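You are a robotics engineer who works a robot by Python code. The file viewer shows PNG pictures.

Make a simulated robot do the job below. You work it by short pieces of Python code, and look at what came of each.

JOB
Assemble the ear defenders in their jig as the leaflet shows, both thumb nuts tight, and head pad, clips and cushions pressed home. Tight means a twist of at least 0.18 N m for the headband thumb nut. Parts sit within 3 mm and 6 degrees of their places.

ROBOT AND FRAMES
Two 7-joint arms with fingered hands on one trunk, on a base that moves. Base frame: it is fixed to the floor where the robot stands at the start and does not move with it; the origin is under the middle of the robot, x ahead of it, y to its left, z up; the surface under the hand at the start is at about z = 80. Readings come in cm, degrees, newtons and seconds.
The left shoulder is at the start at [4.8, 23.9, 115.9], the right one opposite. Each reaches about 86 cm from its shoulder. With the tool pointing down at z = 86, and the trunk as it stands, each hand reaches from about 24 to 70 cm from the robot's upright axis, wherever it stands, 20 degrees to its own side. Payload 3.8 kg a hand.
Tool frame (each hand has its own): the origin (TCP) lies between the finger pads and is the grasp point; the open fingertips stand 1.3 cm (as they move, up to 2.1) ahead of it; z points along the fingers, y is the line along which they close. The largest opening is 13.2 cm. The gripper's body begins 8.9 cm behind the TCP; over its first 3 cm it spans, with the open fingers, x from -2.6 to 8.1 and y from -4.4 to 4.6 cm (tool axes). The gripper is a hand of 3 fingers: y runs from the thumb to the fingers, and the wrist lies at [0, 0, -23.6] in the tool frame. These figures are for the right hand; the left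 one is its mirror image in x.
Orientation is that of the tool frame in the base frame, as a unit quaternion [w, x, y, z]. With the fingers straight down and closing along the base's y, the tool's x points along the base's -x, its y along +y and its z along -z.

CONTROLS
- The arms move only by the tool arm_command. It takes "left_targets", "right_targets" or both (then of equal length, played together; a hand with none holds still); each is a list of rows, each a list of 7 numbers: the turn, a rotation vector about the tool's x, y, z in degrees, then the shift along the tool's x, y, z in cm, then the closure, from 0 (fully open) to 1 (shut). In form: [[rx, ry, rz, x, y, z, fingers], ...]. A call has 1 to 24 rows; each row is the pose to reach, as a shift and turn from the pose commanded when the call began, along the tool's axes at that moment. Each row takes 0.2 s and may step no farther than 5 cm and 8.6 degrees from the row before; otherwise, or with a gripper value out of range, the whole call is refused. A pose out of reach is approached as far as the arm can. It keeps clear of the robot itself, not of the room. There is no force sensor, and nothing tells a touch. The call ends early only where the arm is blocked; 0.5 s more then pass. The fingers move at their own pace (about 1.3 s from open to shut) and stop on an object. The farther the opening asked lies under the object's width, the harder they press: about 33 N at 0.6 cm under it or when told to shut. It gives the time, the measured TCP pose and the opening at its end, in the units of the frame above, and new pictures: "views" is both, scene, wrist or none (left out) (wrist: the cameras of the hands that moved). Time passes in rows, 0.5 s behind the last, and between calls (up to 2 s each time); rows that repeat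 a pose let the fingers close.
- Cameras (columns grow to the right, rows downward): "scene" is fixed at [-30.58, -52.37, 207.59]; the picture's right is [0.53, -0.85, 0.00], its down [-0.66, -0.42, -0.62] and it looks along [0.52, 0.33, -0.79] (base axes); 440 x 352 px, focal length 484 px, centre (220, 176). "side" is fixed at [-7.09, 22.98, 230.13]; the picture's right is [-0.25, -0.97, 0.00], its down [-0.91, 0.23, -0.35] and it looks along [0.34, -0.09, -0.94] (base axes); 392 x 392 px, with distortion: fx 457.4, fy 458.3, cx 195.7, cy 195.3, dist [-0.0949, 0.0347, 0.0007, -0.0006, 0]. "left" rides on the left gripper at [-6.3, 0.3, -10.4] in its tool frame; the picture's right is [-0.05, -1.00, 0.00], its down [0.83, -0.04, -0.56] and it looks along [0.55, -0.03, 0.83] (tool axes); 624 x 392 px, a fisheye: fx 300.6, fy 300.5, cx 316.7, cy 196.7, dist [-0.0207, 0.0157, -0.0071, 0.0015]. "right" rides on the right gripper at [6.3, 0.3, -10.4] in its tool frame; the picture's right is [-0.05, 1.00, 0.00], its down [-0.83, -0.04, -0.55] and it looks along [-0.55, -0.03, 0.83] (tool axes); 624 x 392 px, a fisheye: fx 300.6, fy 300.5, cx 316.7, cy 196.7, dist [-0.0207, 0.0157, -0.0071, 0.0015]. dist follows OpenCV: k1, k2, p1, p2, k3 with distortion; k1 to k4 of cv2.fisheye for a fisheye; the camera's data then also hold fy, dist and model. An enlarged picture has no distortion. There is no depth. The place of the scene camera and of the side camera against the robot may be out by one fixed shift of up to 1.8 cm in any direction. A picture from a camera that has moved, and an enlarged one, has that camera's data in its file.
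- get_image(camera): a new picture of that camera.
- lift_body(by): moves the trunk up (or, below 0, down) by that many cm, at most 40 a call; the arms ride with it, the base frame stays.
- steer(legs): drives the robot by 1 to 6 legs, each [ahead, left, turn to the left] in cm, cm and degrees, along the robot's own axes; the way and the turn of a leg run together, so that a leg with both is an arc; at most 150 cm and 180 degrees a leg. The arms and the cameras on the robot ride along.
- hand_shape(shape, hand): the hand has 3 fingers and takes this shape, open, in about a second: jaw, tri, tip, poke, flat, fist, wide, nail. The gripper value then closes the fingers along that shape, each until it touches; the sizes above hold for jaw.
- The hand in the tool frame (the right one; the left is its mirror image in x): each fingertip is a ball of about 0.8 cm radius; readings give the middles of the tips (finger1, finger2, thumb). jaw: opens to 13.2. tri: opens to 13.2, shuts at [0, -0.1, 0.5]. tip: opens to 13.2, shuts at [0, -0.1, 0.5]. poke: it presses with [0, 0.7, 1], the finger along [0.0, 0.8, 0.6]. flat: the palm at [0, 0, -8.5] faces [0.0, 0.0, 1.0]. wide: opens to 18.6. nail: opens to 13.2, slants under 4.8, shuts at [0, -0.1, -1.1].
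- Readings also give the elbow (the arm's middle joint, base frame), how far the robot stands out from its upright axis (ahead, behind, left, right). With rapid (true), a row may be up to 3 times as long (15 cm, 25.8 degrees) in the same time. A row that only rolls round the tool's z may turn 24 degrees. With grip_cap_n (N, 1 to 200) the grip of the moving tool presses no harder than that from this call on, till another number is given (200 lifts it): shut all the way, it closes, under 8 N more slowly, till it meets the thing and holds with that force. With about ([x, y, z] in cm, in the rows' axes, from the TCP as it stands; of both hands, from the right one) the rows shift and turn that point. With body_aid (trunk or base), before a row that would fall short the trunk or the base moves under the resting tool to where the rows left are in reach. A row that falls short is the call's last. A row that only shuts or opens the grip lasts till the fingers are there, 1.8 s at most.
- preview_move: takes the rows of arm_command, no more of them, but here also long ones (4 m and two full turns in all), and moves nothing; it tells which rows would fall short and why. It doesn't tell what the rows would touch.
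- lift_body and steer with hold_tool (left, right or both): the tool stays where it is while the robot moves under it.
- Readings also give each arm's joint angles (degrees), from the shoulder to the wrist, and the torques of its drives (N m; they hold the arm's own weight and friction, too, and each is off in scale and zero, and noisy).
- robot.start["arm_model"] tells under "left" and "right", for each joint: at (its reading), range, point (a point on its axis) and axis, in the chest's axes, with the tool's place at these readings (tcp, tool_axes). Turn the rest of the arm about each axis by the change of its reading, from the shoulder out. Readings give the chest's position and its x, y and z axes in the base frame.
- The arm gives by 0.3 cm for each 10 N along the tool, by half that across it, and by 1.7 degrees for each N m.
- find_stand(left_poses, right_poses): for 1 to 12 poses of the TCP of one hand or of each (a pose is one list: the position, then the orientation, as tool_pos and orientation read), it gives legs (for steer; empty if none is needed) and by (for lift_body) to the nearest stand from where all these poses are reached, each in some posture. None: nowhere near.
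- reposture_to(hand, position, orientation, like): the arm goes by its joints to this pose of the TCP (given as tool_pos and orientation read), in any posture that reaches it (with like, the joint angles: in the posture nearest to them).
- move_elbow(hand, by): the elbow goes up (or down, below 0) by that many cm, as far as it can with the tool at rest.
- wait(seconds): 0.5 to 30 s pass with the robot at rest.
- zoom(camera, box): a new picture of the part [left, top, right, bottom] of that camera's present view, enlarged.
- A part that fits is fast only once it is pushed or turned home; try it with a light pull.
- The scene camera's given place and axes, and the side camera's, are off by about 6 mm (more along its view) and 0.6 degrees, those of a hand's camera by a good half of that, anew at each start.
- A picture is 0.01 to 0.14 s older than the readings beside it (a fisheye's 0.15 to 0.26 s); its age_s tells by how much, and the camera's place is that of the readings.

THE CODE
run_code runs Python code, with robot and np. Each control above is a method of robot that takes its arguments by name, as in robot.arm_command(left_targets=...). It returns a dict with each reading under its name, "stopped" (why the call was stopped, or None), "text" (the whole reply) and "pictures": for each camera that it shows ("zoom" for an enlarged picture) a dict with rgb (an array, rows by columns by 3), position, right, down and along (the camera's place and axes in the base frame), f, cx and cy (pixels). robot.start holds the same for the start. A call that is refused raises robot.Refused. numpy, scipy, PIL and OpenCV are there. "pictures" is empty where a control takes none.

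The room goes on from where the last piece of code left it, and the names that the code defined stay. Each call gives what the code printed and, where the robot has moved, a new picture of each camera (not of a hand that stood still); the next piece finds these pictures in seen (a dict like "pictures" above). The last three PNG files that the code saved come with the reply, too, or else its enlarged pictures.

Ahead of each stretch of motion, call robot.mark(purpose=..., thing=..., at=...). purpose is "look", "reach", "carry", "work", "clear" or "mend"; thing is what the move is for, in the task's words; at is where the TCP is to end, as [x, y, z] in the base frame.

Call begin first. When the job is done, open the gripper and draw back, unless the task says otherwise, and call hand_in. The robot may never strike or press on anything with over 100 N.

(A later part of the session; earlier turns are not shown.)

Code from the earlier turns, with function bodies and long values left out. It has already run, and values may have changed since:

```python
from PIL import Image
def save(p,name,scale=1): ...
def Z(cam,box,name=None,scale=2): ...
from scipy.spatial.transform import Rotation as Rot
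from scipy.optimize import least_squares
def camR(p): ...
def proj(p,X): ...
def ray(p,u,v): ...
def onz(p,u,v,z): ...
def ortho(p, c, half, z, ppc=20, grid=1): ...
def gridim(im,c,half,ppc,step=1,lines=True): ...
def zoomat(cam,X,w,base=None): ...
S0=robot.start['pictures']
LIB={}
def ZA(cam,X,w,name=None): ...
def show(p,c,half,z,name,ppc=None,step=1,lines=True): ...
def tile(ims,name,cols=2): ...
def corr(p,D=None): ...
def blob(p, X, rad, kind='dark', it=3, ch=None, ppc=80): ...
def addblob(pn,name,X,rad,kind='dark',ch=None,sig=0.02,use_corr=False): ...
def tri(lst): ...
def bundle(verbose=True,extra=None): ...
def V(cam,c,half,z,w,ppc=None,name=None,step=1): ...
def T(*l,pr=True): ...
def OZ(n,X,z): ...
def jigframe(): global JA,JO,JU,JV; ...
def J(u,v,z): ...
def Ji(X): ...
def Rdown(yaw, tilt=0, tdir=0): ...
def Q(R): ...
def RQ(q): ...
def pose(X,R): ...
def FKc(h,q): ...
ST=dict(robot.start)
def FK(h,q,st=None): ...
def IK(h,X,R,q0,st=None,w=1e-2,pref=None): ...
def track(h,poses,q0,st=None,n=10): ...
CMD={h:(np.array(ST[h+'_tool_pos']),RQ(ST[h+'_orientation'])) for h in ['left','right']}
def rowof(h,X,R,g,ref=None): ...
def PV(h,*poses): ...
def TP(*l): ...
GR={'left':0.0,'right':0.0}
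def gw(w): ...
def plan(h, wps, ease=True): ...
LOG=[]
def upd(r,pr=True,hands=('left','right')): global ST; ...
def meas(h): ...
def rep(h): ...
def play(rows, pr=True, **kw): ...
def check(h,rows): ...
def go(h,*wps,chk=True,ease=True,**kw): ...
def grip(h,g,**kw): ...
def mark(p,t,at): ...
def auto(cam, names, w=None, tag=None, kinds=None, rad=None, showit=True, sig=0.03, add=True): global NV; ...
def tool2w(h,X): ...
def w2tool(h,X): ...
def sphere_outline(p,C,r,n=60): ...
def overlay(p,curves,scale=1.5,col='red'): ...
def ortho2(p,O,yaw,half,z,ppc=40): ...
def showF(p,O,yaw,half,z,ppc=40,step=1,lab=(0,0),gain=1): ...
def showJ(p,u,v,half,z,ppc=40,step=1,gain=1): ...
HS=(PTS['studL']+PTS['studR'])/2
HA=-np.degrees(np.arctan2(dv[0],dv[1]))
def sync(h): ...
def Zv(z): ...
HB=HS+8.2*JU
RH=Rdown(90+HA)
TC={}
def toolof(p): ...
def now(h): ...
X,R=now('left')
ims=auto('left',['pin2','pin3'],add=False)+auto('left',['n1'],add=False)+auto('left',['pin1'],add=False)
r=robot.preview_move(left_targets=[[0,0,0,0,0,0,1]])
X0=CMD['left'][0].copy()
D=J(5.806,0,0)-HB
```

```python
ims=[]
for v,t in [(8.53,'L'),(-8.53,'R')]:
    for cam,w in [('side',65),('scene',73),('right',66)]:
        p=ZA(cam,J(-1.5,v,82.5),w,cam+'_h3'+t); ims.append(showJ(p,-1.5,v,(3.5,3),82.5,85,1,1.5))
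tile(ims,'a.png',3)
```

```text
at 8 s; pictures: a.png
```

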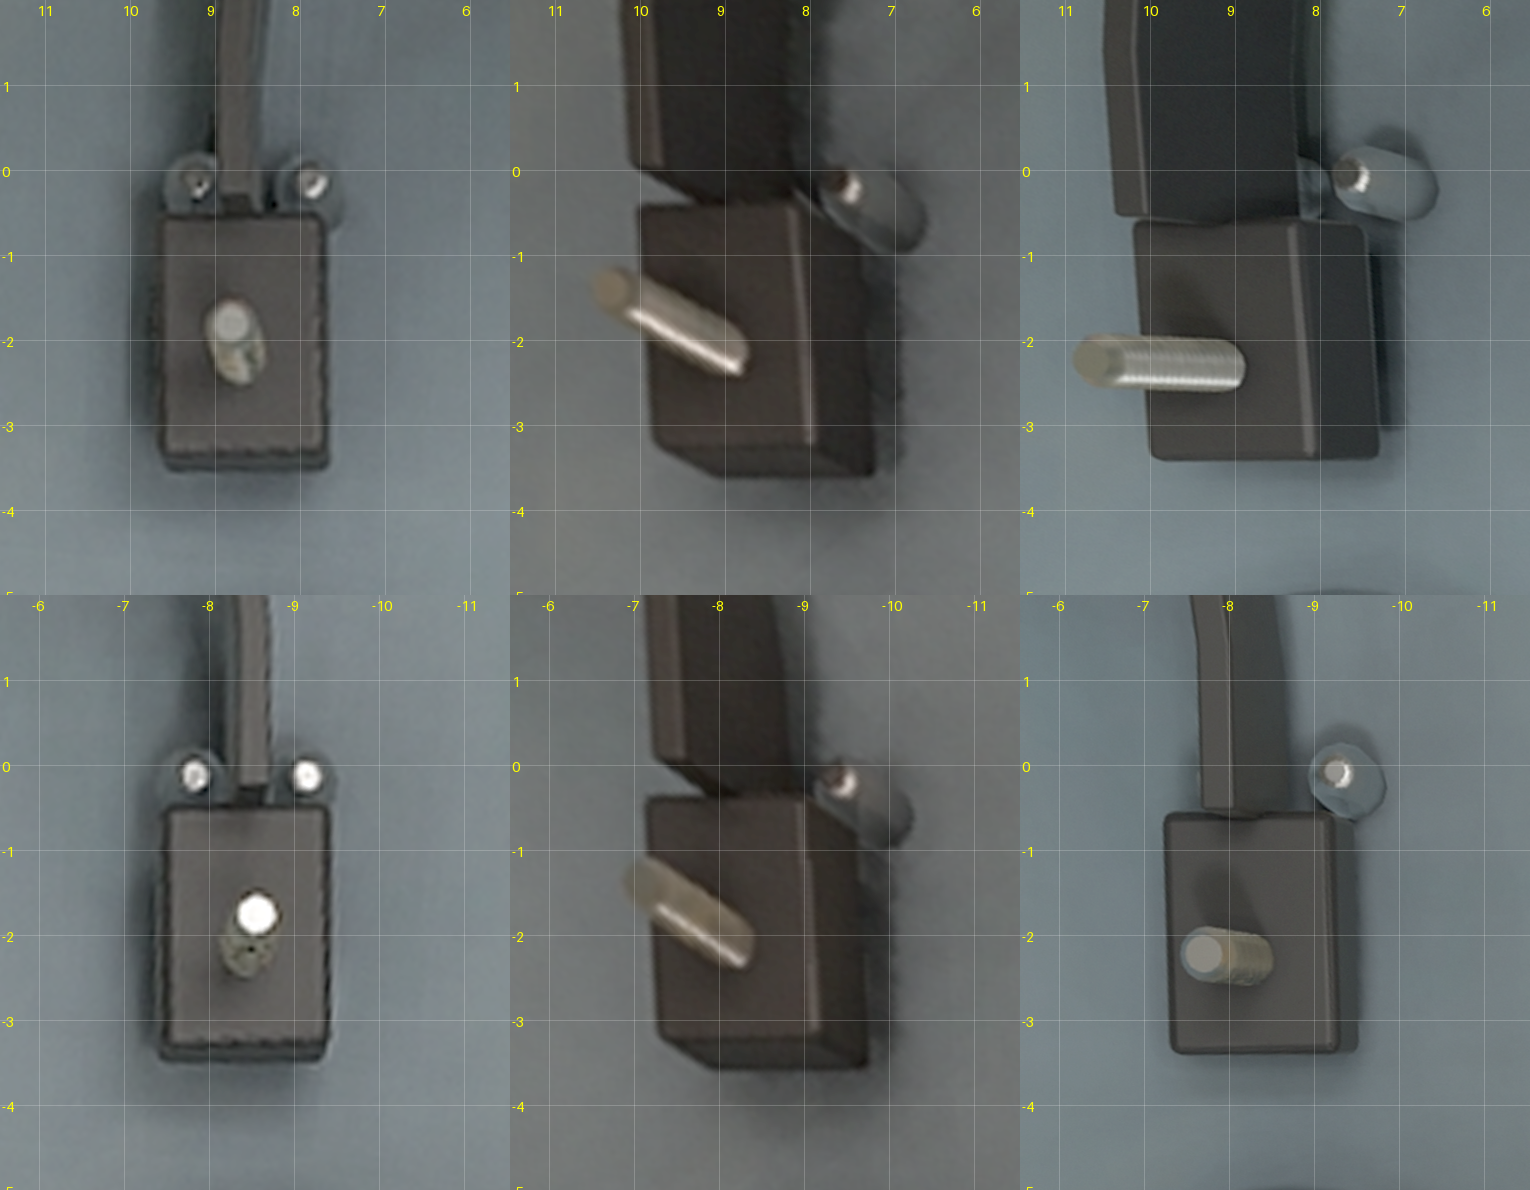

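```python
def TJ(z,*l,nm=''):
    X=T(*[(n,J(u,v,z)) for n,u,v in l],pr=False); lst=[(corr(LIB[n]),proj(corr(LIB[n]),J(u,v,z))) for n,u,v in l]
    print(nm,Ji(X),'err',np.round([np.linalg.norm(np.cross(X-p['position'],ray(p,*uv))) for p,uv in lst],3)); return X
TJ(82.5,('side_h3L',-1.78,8.8),('scene_h3L',-1.38,10.33),('right_h3L',-2.22,10.63),nm='studL')
TJ(82.5,('side_h3R',-1.75,-8.56),('scene_h3R',-1.36,-7.05),('right_h3R',-2.2,-7.7),nm='studR')
TJ(82.5,('side_h3L',-0.55,9.6),('scene_h3L',-0.42,10.02),('right_h3L',-0.62,10.18),nm='blk back')
TJ(82.5,('side_h3L',-3.3,9.6),('scene_h3L',-3.2,9.85),('right_h3L',-3.38,9.97),nm='blk front')
TJ(82.5,('side_h3R',-0.5,-7.5),('scene_h3R',-0.38,-7.08),('right_h3R',-0.58,-7.25),nm='blk back')
TJ(82.5,('side_h3R',-3.25,-7.48),('scene_h3R',-3.17,-7.23),('right_h3R',-3.36,-7.32),nm='blk front')
TJ(82.5,('side_h3L',-0.15,7.83),('scene_h3L',-0.17,7.65),('right_h3L',-0.05,7.68),nm='pin5')
TJ(82.5,('side_h3R',-0.12,-9.15),('scene_h3R',-0.17,-9.33),('right_h3R',-0.07,-9.24),nm='pin7')
p=ZA('left',J(5.8,0,83),230,'l3z'); showJ(p,5.8,1,(2.5,7),81.95,90,1,1.5).save('a.png')
```

```text
studL [-2.527  8.669 84.923] err [0.007 0.032 0.027]
studR [-2.505 -8.392 84.923] err [0.008 0.015 0.021]
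blk back [-0.763  9.563 83.217] err [0.018 0.042 0.046]
blk front [-3.424  9.573 82.953] err [0.017 0.041 0.035]
blk back [-0.703 -7.45  83.157] err [0.011 0.003 0.013]
blk front [-3.383 -7.453 82.918] err [0.005 0.021 0.021]
pin5 [-0.03   7.859 82.203] err [0.031 0.015 0.042]
pin7 [-0.016 -9.162 82.169] err [0.004 0.007 0.009]
at 8 s; pictures: a.png
```

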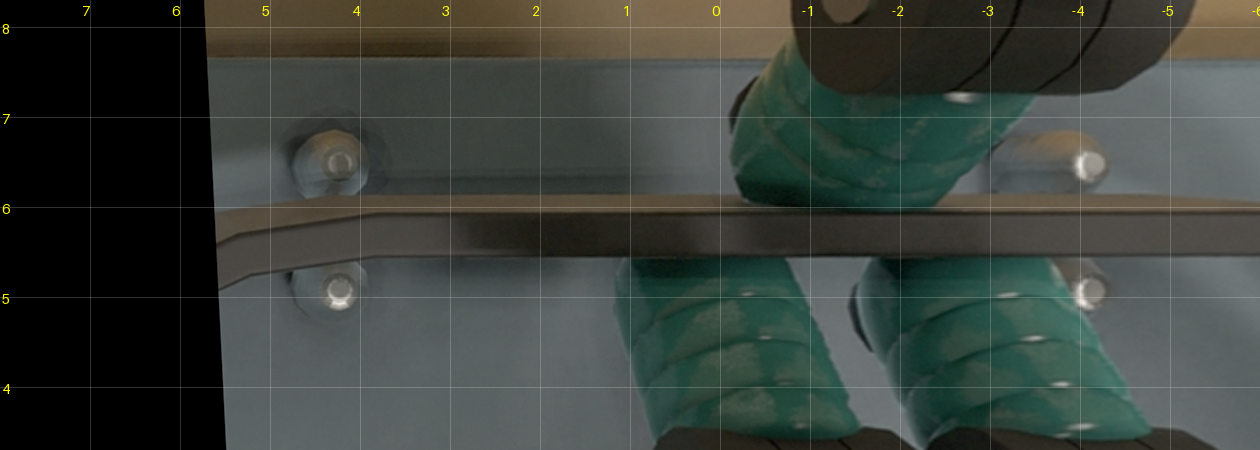

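```python
X0,R0=CMD['left']; R1=Rot.from_rotvec(np.radians(4)*JV)*R0
X1=X0-0.12*JV+0.03*JU
mark('carry','headband',[X1[0],X1[1],82.85])
play({'left':[(X1-Zv(0.2),R1,1.0),(X1-Zv(0.7),R1,1.0),(X1-Zv(1.3),R1,1.0),(X1-Zv(1.75),R1,1.0)]})
ims=[]
for v,t in [(8.53,'L'),(-8.53,'R')]:
    for cam,w in [('side',65),('scene',73),('right',66)]:
        p=ZA(cam,J(-1.5,v,82.5),w,cam+'_h4'+t); ims.append(showJ(p,-1.5,v,(3.5,3),82,70,1,1.5))
tile(ims,'a.png',3)
```

```text
t=9.4 left at [45.49 14.85 83.11] d=[ 0.1   -0.034  0.26 ] dR=[-0.358 -0.158  0.028] w=0.28 elbow=[31.07, 40.18, 106.29] v=23.1
   q=[71.9, 48.6, -57.6, 100.4, -104.1, 94.4, 55.5] tq=[11.86, 4.43, 5.39, 1.16, 0.14, -0.04, -0.2]
   tips=[[-1.2, 0.95, 0.4], [1.15, 0.97, 0.41], [0.0, -0.43, 0.29]]
at 9 s; pictures: scene, left, side, a.png
```

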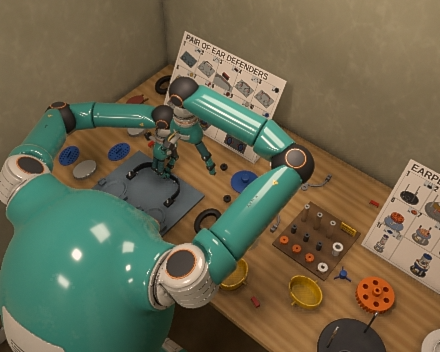

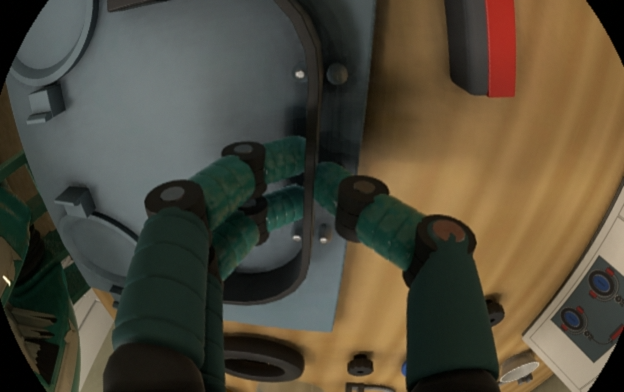

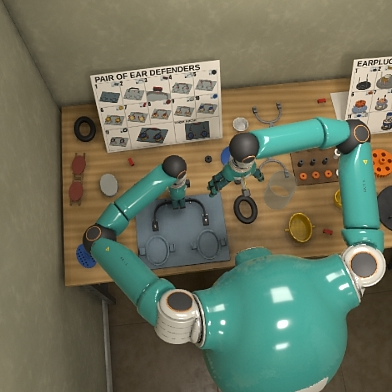

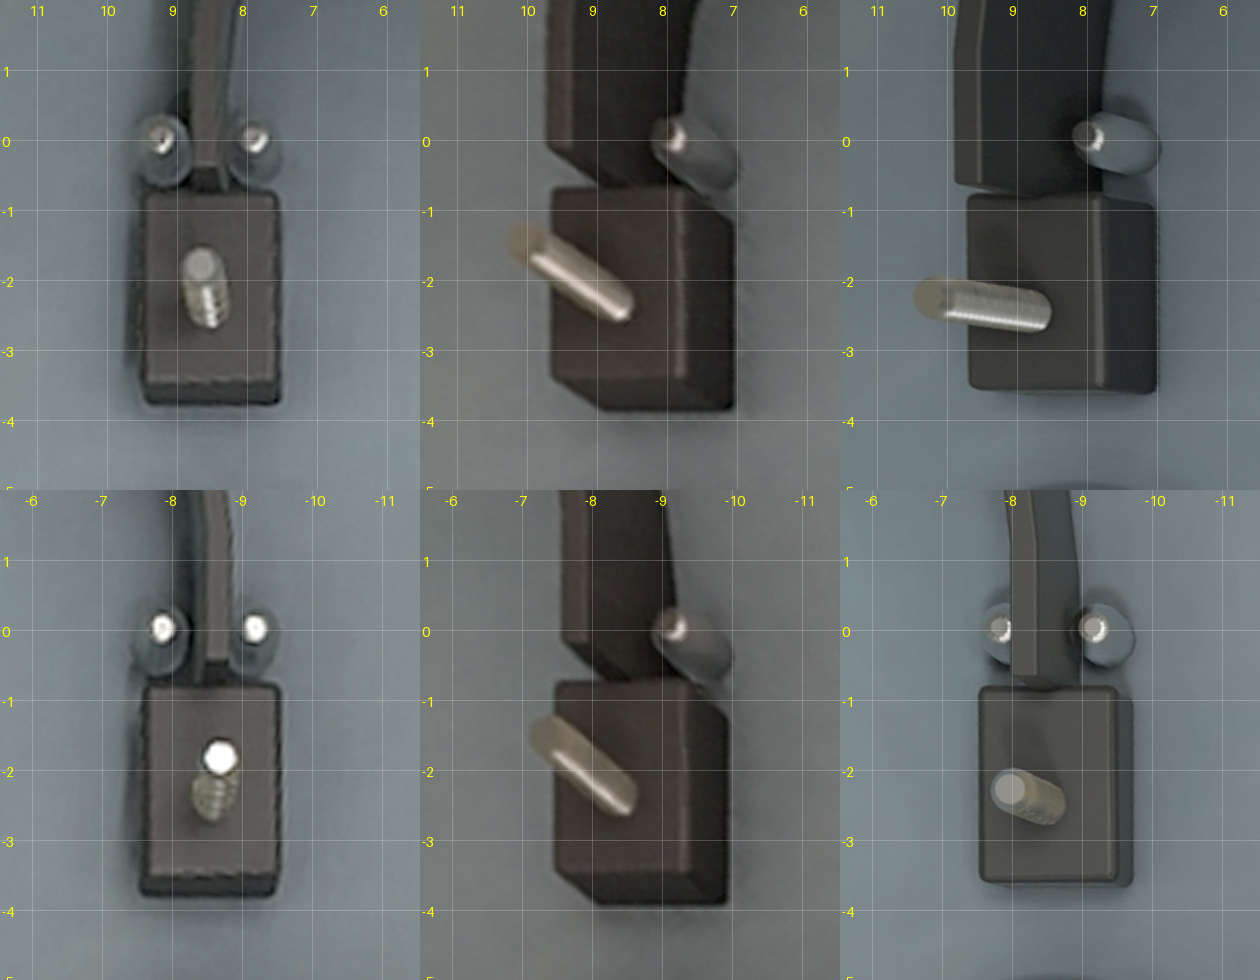

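```python
TJ(82,('side_h4L',-1.78,8.65),('scene_h4L',-1.45,10.03),('right_h4L',-2.25,10.22),nm='studL')
TJ(82,('side_h4R',-1.8,-8.68),('scene_h4R',-1.48,-7.38),('right_h4R',-2.27,-7.97),nm='studR')
X0,R0=CMD['left']
mark('clear','headband',X0+Zv(3))
grip('left',gw(4.2),pr=False)
PADC=np.array([52.6,21.6,0]); RP=Rdown(95.26)
mark('reach','head pad',PADC+Zv(82))
go('left',(X0+Zv(4),None,None,3,2),(PADC+Zv(86.5),RP,None,3))
p=ZA('left',PADC+Zv(82),260,'l5'); save(p,'a.png',1.6)
```

```text
studL [-2.489  8.526 84.19 ] err [0.034 0.02  0.04 ]
studR [-2.497 -8.546 84.141] err [0.036 0.026 0.046]
6 rows; every row is in reach
t=12.4 left at [52.71 21.65 86.56] d=[0.11 0.05 0.06] dR=[-0.486 -0.022 -0.316] w=4.12 elbow=[31.11, 41.95, 109.23] v=24.8
   q=[74.5, 53.6, -53.5, 89.4, -102.8, 93.5, 53.2] tq=[14.11, 6.82, 6.62, 1.51, 0.01, -0.08, -0.09]
   tips=[[-1.15, 2.9, 0.54], [1.23, 2.84, 0.52], [-0.01, -2.96, 0.38]]
at 12 s; pictures: scene, left, side, a.png
```

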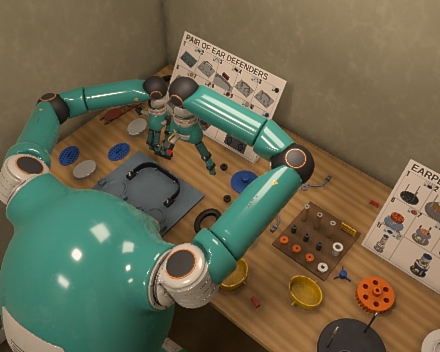

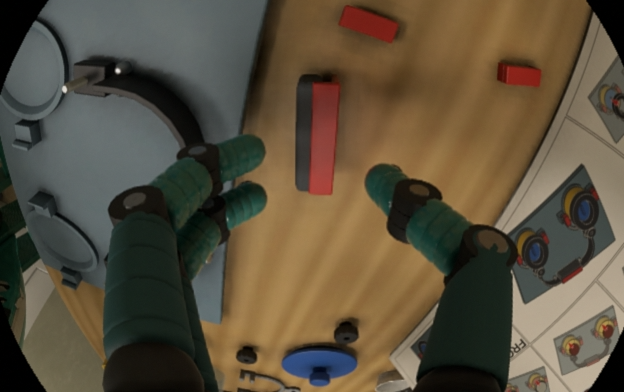

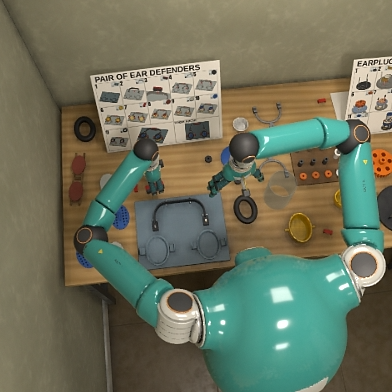

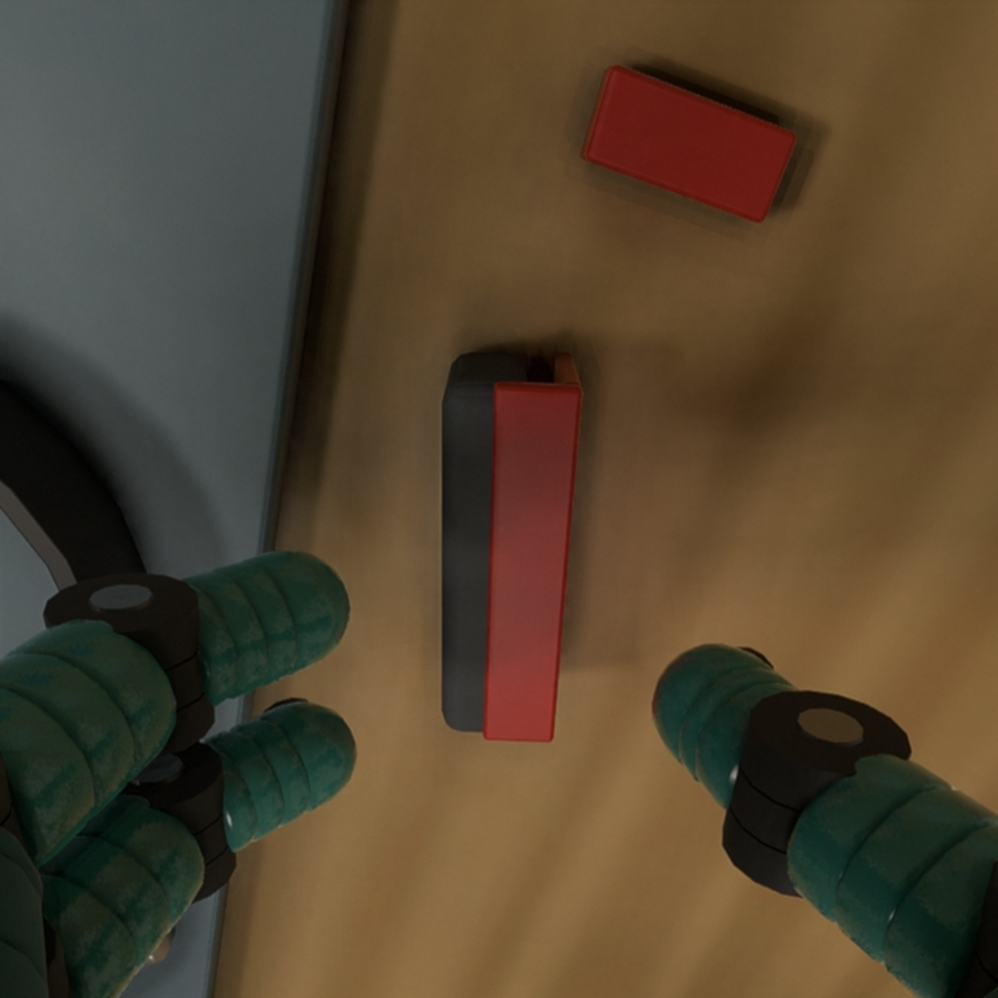

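```python
def getcmd(h,n=10):
    # commanded pose from previews of small and long rows (nothing moves)
    rng=np.random.default_rng(1); X0,R0=CMD[h]; rows=[];tips=[]
    for k in range(n):
        row=np.r_[0,0,(0,170,-170,90,-90)[k%5],rng.uniform(-1,1,3)*40,GR[h]]
        r=robot.preview_move(**{h+'_targets':[[float(x) for x in row]]})
        key=[a for a in r if 'fingertips at the last' in a]
        if key: rows.append(row); tips.append(np.array(r[key[0]]))
    t0=np.array(ST[h+'_fingertips'])
    def f(x):
        R=Rot.from_rotvec(np.radians(x[3:6]))*R0; t=t0+x[6:].reshape(3,3)
        return np.r_[np.concatenate([(X0+x[:3]+R.apply(rw[3:6]+Rot.from_rotvec(np.radians(rw[:3])).apply(t))-tp).ravel() for rw,tp in zip(rows,tips)])/0.03,x[6:]/0.05]
    s=least_squares(f,np.zeros(15)); print(len(rows),'previews; dX',s.x[:3],'dR',s.x[3:6],'tips',s.x[6:],'rms',np.sqrt(np.mean(s.fun**2)))
    return X0+s.x[:3],Rot.from_rotvec(np.radians(s.x[3:6]))*R0
cl=getcmd('left'); cr=getcmd('right')
p=ZA('left',PADC+[0,3,81.5],80,'l5b')
tile([showF(LIB['l5'],PADC,5.26,(2.5,4.5),82.5,110,1,(0,0),1.5),showF(p,PADC+3*np.array([-0.092,0.996,0]),5.26,(2.5,4.5),79.95,110,1,(0,3),2)],'a.png',1)
```

```text
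10 previews; dX [0.161 0.005 0.068] dR [-0.308 -0.07  -0.18 ] tips [-0.071 -0.004 -0.027 -0.047  0.055 -0.001  0.001 -0.045  0.028] rms 0.795274469781901
10 previews; dX [ 0.007 -0.041 -0.052] dR [0.05  0.016 0.062] tips [ 0.008 -0.044  0.015 -0.017  0.056 -0.062 -0.012 -0.043  0.047] rms 0.9027458649027301
at 12 s; pictures: scene, side, a.png
```

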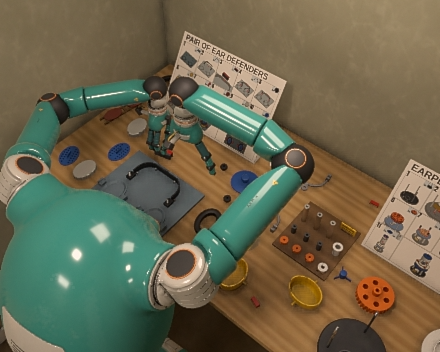

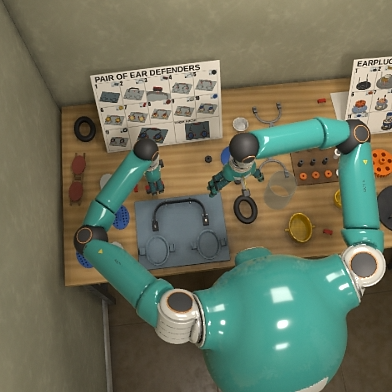

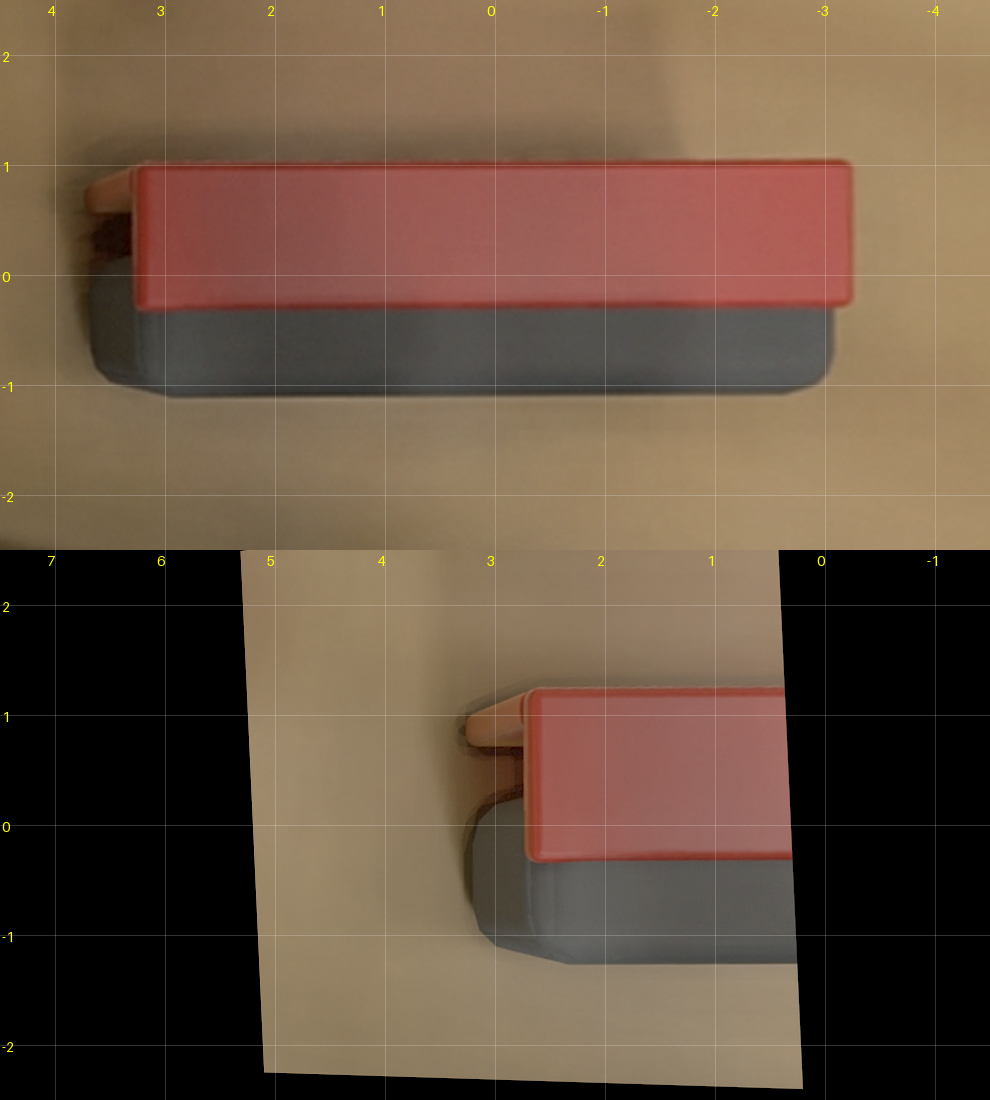

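```python
CMD['left']=cl; CMD['right']=cr
rows=plan('left',[(PADC+Zv(82.05),RP,None,2.5)]); rows+=[(rows[-1][0],RP,1.0)]
play({'left':rows})
p=ZA('left',PADC+Zv(82),200,'l6'); showF(p,PADC,5.26,(2.5,4.5),82.5,110,1,(0,0),1.5).save('a.png')
```

```text
t=15.1 left at [52.49 21.62 81.99] d=[-0.11  0.02 -0.06] dR=[ 0.331 -0.147 -0.154] w=1.78 elbow=[30.41, 41.49, 106.73] v=24.3
   q=[71.3, 51.6, -55.9, 87.5, -106.6, 89.4, 52.6] tq=[14.3, 6.16, 6.73, 1.46, 0.04, 0.0, -0.16]
   tips=[[-1.27, 1.62, 0.46], [1.16, 1.6, 0.48], [0.03, -1.46, 0.25]]
at 15 s; pictures: scene, left, side, a.png
```

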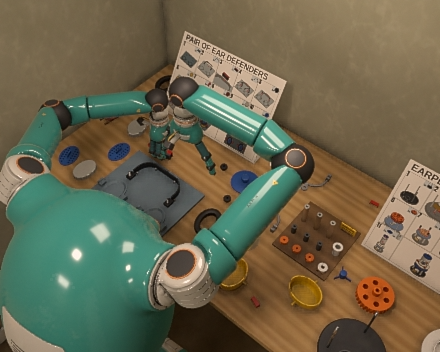

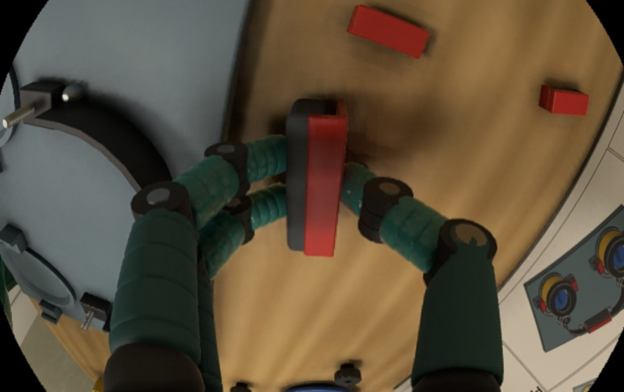

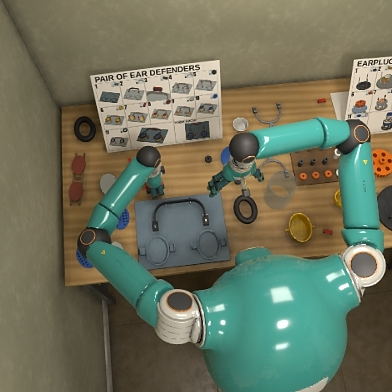

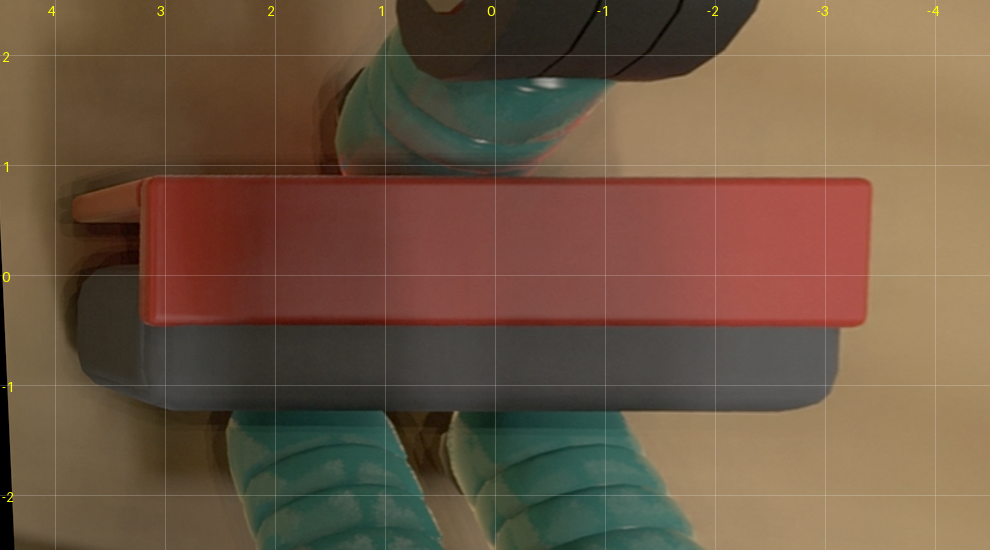

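```python
X0=CMD['left'][0]; RJ=Rdown(90+JA); Xt=J(5.49,0.1,85.85)
mark('carry','head pad',J(5.49,0.1,83.05))
go('left',(X0+Zv(4.6),None,None,2.5,1.5),(Xt+Zv(0.8),RJ,None,3,1),(Xt,None,None,1.5))
p=ZA('left',J(5.6,1.5,84),190,'l7'); 
tile([showJ(p,5.6,1,(2,5.5),83.7,120,1,1.6),showJ(p,5.6,1,(2,5.5),86.3,120,1,1.6)],'a.png',1)
```

```text
7 rows; every row is in reach
t=16.9 left at [44.97 15.13 85.78] d=[-0.106 -0.018 -0.07 ] dR=[-0.162  0.011 -0.307] w=1.78 elbow=[30.98, 41.42, 107.63] v=24.3
   q=[72.8, 51.6, -56.1, 107.3, -104.5, 95.2, 59.4] tq=[12.8, 5.02, 6.74, 1.21, 0.12, -0.02, -0.2]
   tips=[[-1.27, 1.62, 0.46], [1.16, 1.6, 0.48], [0.03, -1.46, 0.25]]
at 17 s; pictures: scene, left, side, a.png
```

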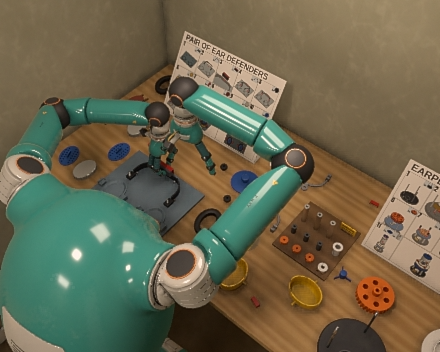

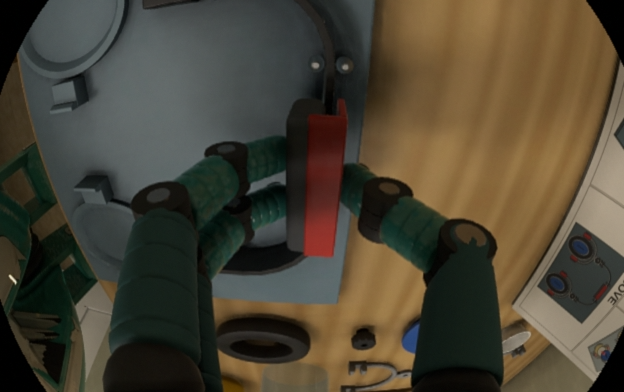

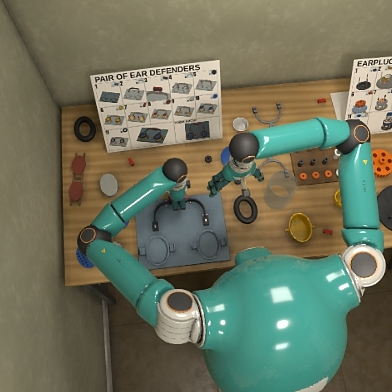

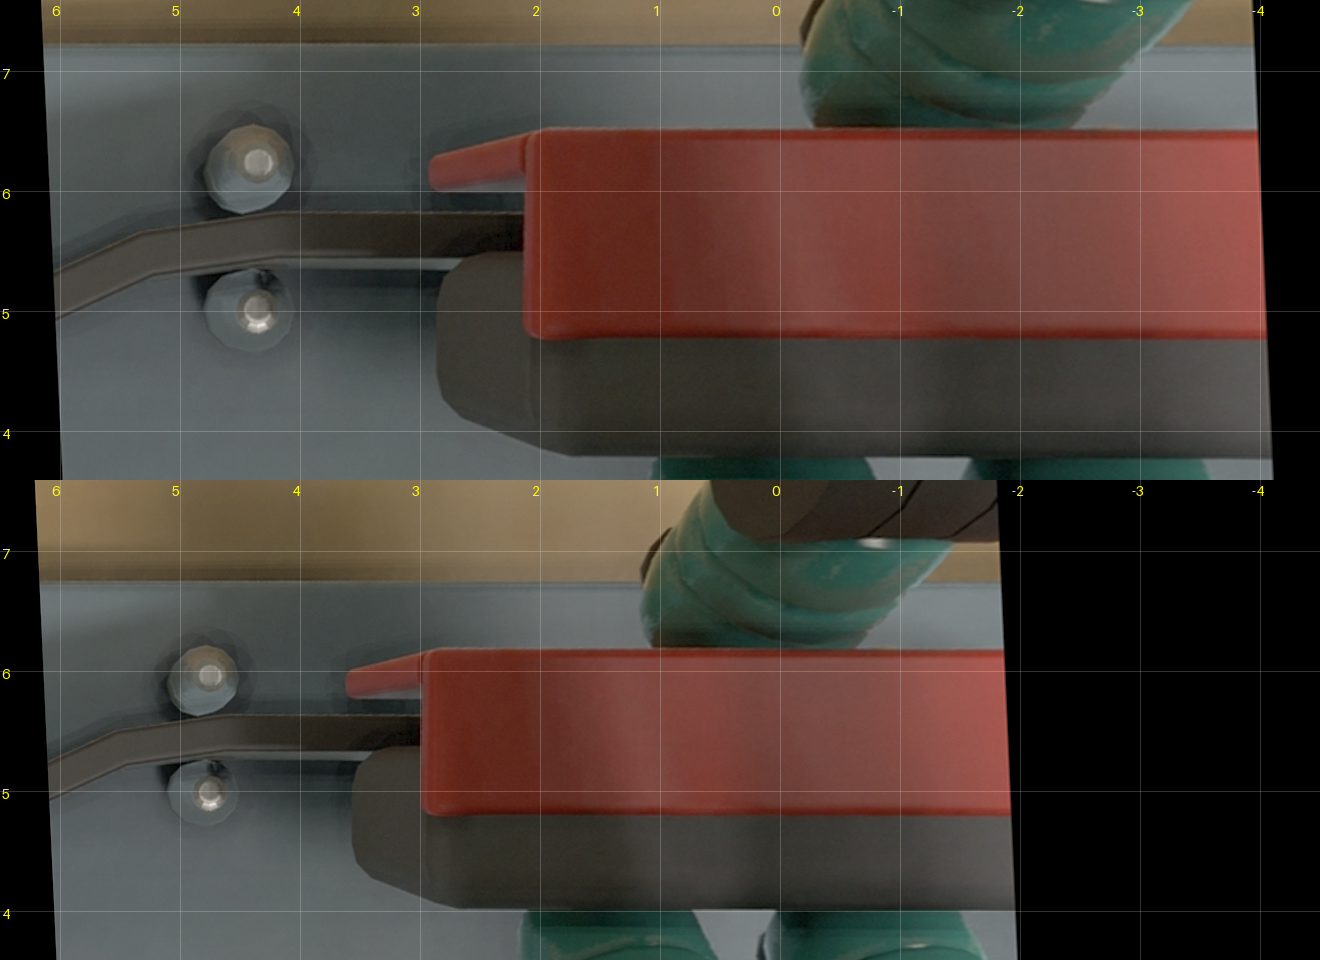

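```python
X0,R0=CMD['left']; X1=X0+0.27*JV-0.05*JU
mark('work','head pad',[X1[0],X1[1],82.7])
play({'left':[(np.r_[X1[:2],z],R0,1.0) for z in [85.7,85.2,84.5,83.8,83.3,82.9,82.6]]})
ims=[]
for cam,w in [('side',65),('scene',73),('right',80),('left',200)]:
    p=ZA(cam,J(5.6,0,83),w,cam+'_p8'); ims.append(showJ(p,5.6,0,(3,5),83.5,75,1,1.5))
tile(ims,'a.png',2)
```

```text
t=18.6 left at [45.03 15.45 82.95] d=[-0.032  0.028  0.35 ] dR=[-0.162  0.011 -0.145] w=1.78 elbow=[30.16, 41.21, 106.2] v=24.0
   q=[70.3, 50.9, -57.6, 105.5, -107.3, 92.4, 57.8] tq=[9.48, 4.16, 3.6, 0.27, -0.07, -0.3, -0.21]
   tips=[[-1.27, 1.62, 0.46], [1.16, 1.6, 0.48], [-0.04, -1.68, 0.3]]
at 19 s; pictures: scene, left, side, a.png
```

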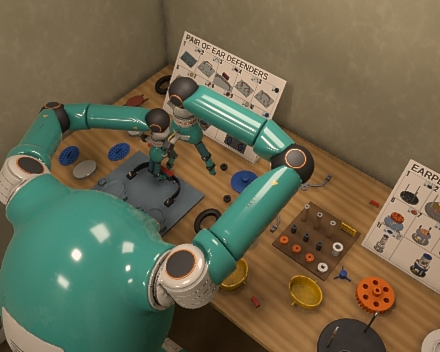

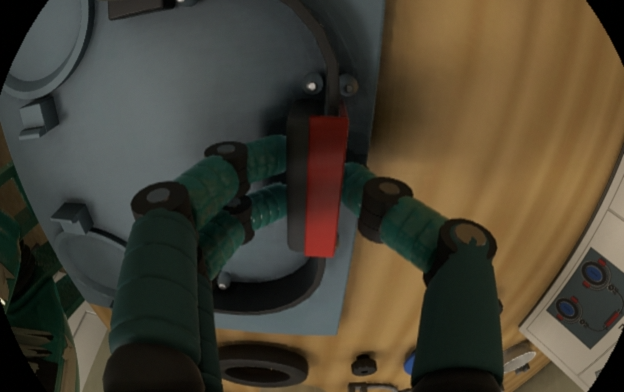

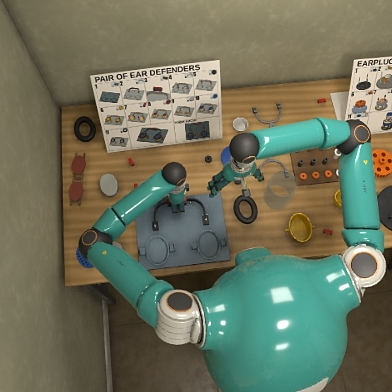

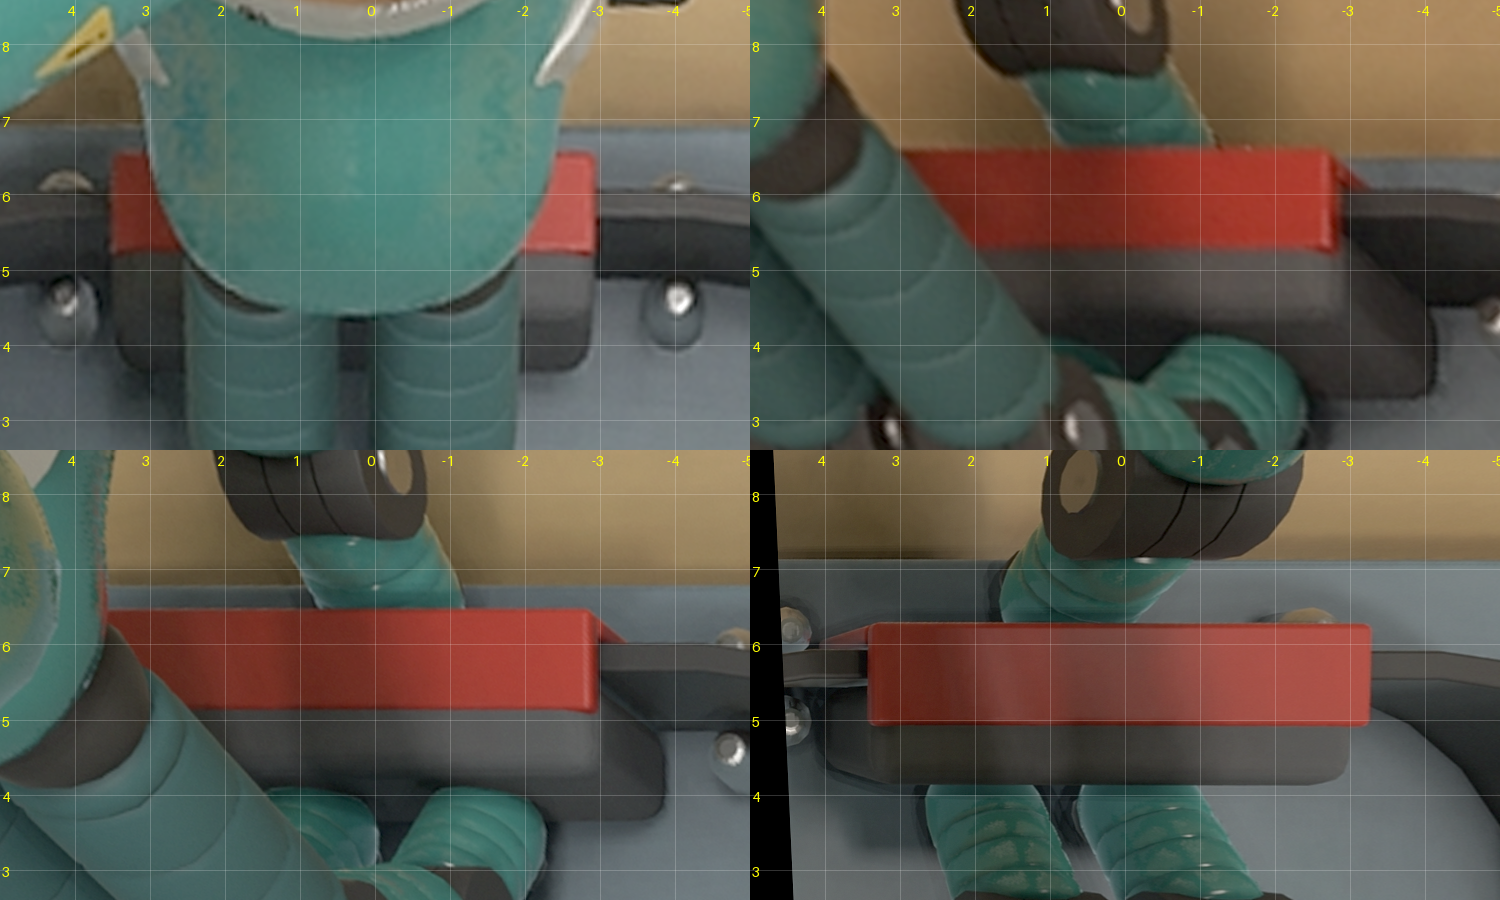

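```python
TJ(83.5,('side_p8',6.55,-2.93),('scene_p8',6.6,-2.72),('right_p8',6.47,-2.87),nm='pad top far right')
TJ(83.5,('side_p8',5.22,-2.96),('scene_p8',5.27,-2.8),('right_p8',5.13,-2.93),nm='pad top near right')
ims=[]
for v,t in [(8.53,'L'),(-8.53,'R')]:
    for cam,w in [('side',65),('scene',73),('right',66)]:
        p=ZA(cam,J(-1.5,v,82.5),w,cam+'_h5'+t); ims.append(showJ(p,-2,v,(2,2.5),84,100,1,1.5))
tile(ims,'a.png',3)
p=ZA('left',J(5.6,4,83),70,'l8b'); save(p,'b.png',1.3)
```

```text
pad top far right [ 6.417 -2.929 83.768] err [0.03  0.038 0.066]
pad top near right [ 5.115 -2.964 83.704] err [0.03  0.039 0.068]
at 19 s; pictures: a.png, b.png
```

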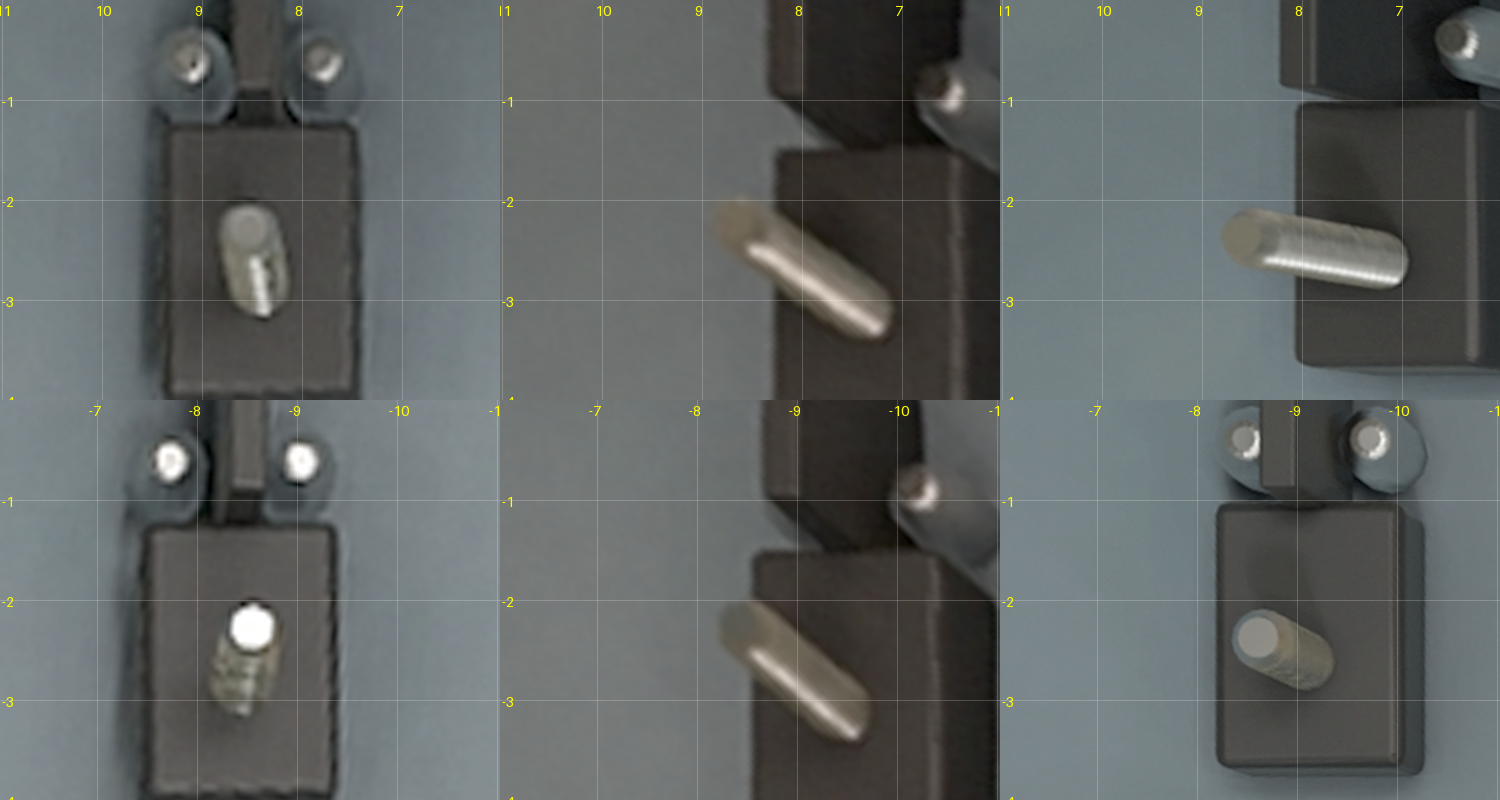

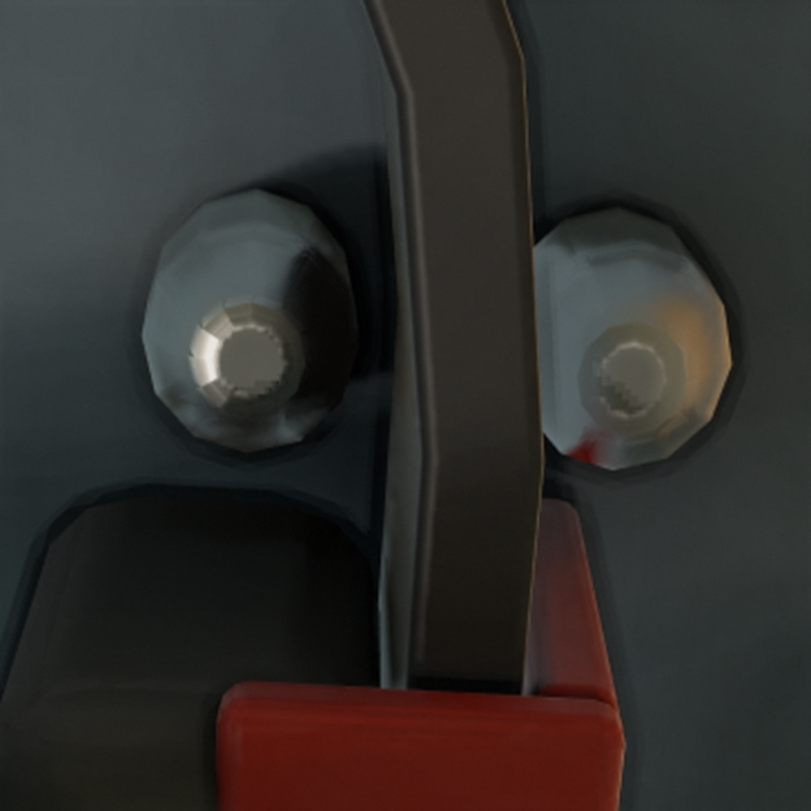

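```python
X0,R0=CMD['left']; X1=X0-0.26*JV
mark('work','head pad',[X1[0],X1[1],83.0])
play({'left':[(np.r_[X0[:2],83.0],R0,1.0),(np.r_[X1[:2],83.05],R0,1.0)]})
ims=[]
for cam,w in [('side',65),('scene',73),('right',80),('left',200)]:
    p=ZA(cam,J(5.6,0,83),w,cam+'_p9'); ims.append(showJ(p,5.6,0,(2,5),83.5,75,1,1.5))
tile(ims,'a.png',2)
```

```text
t=19.4 left at [45.1  15.29 83.09] d=[0.072 0.126 0.04 ] dR=[ 0.011  0.162 -0.145] w=1.77 elbow=[30.44, 41.11, 105.98] v=23.9
   q=[70.6, 50.7, -57.6, 105.7, -107.2, 92.8, 58.3] tq=[12.28, 3.92, 5.76, 1.83, 0.14, -0.46, -0.11]
   tips=[[-1.27, 1.62, 0.46], [1.16, 1.6, 0.48], [-0.04, -1.68, 0.3]]
at 19 s; pictures: scene, side, a.png
```

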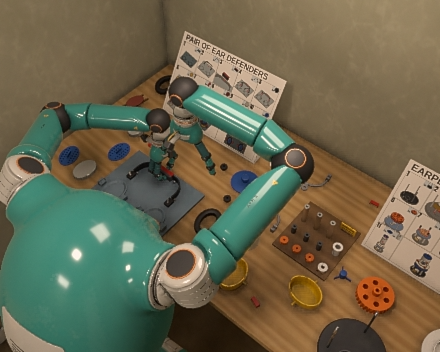

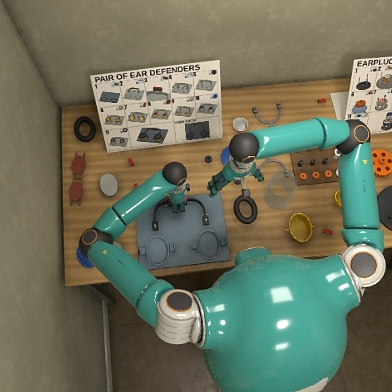

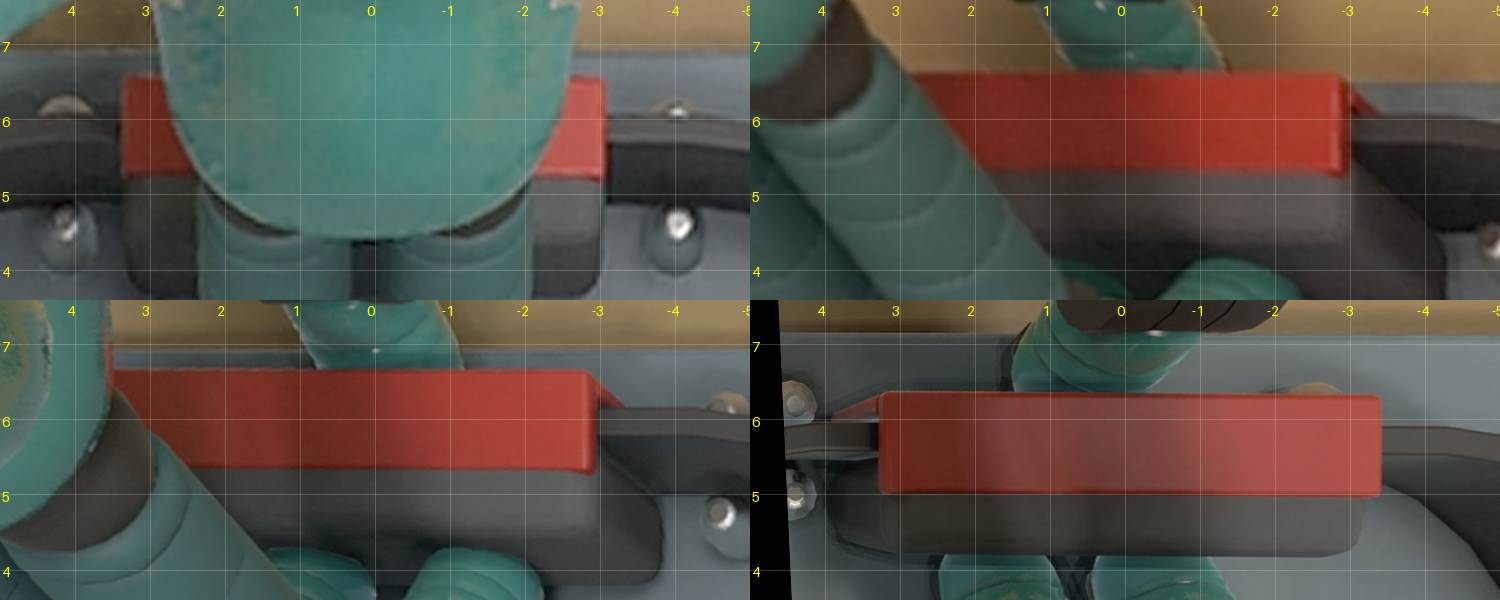

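```python
ims=[]
for v,t in [(8.53,'L'),(-8.53,'R')]:
    p=ZA('side',J(-1.5,v,82.5),65,'side_h6'+t); ims+=[showJ(LIB['side_h5'+t],-2,v,(2,2),84,100,1,1.5),showJ(p,-2,v,(2,2),84,100,1,1.5)]
tile(ims,'a.png',4)
```

```text
at 19 s; pictures: a.png
```

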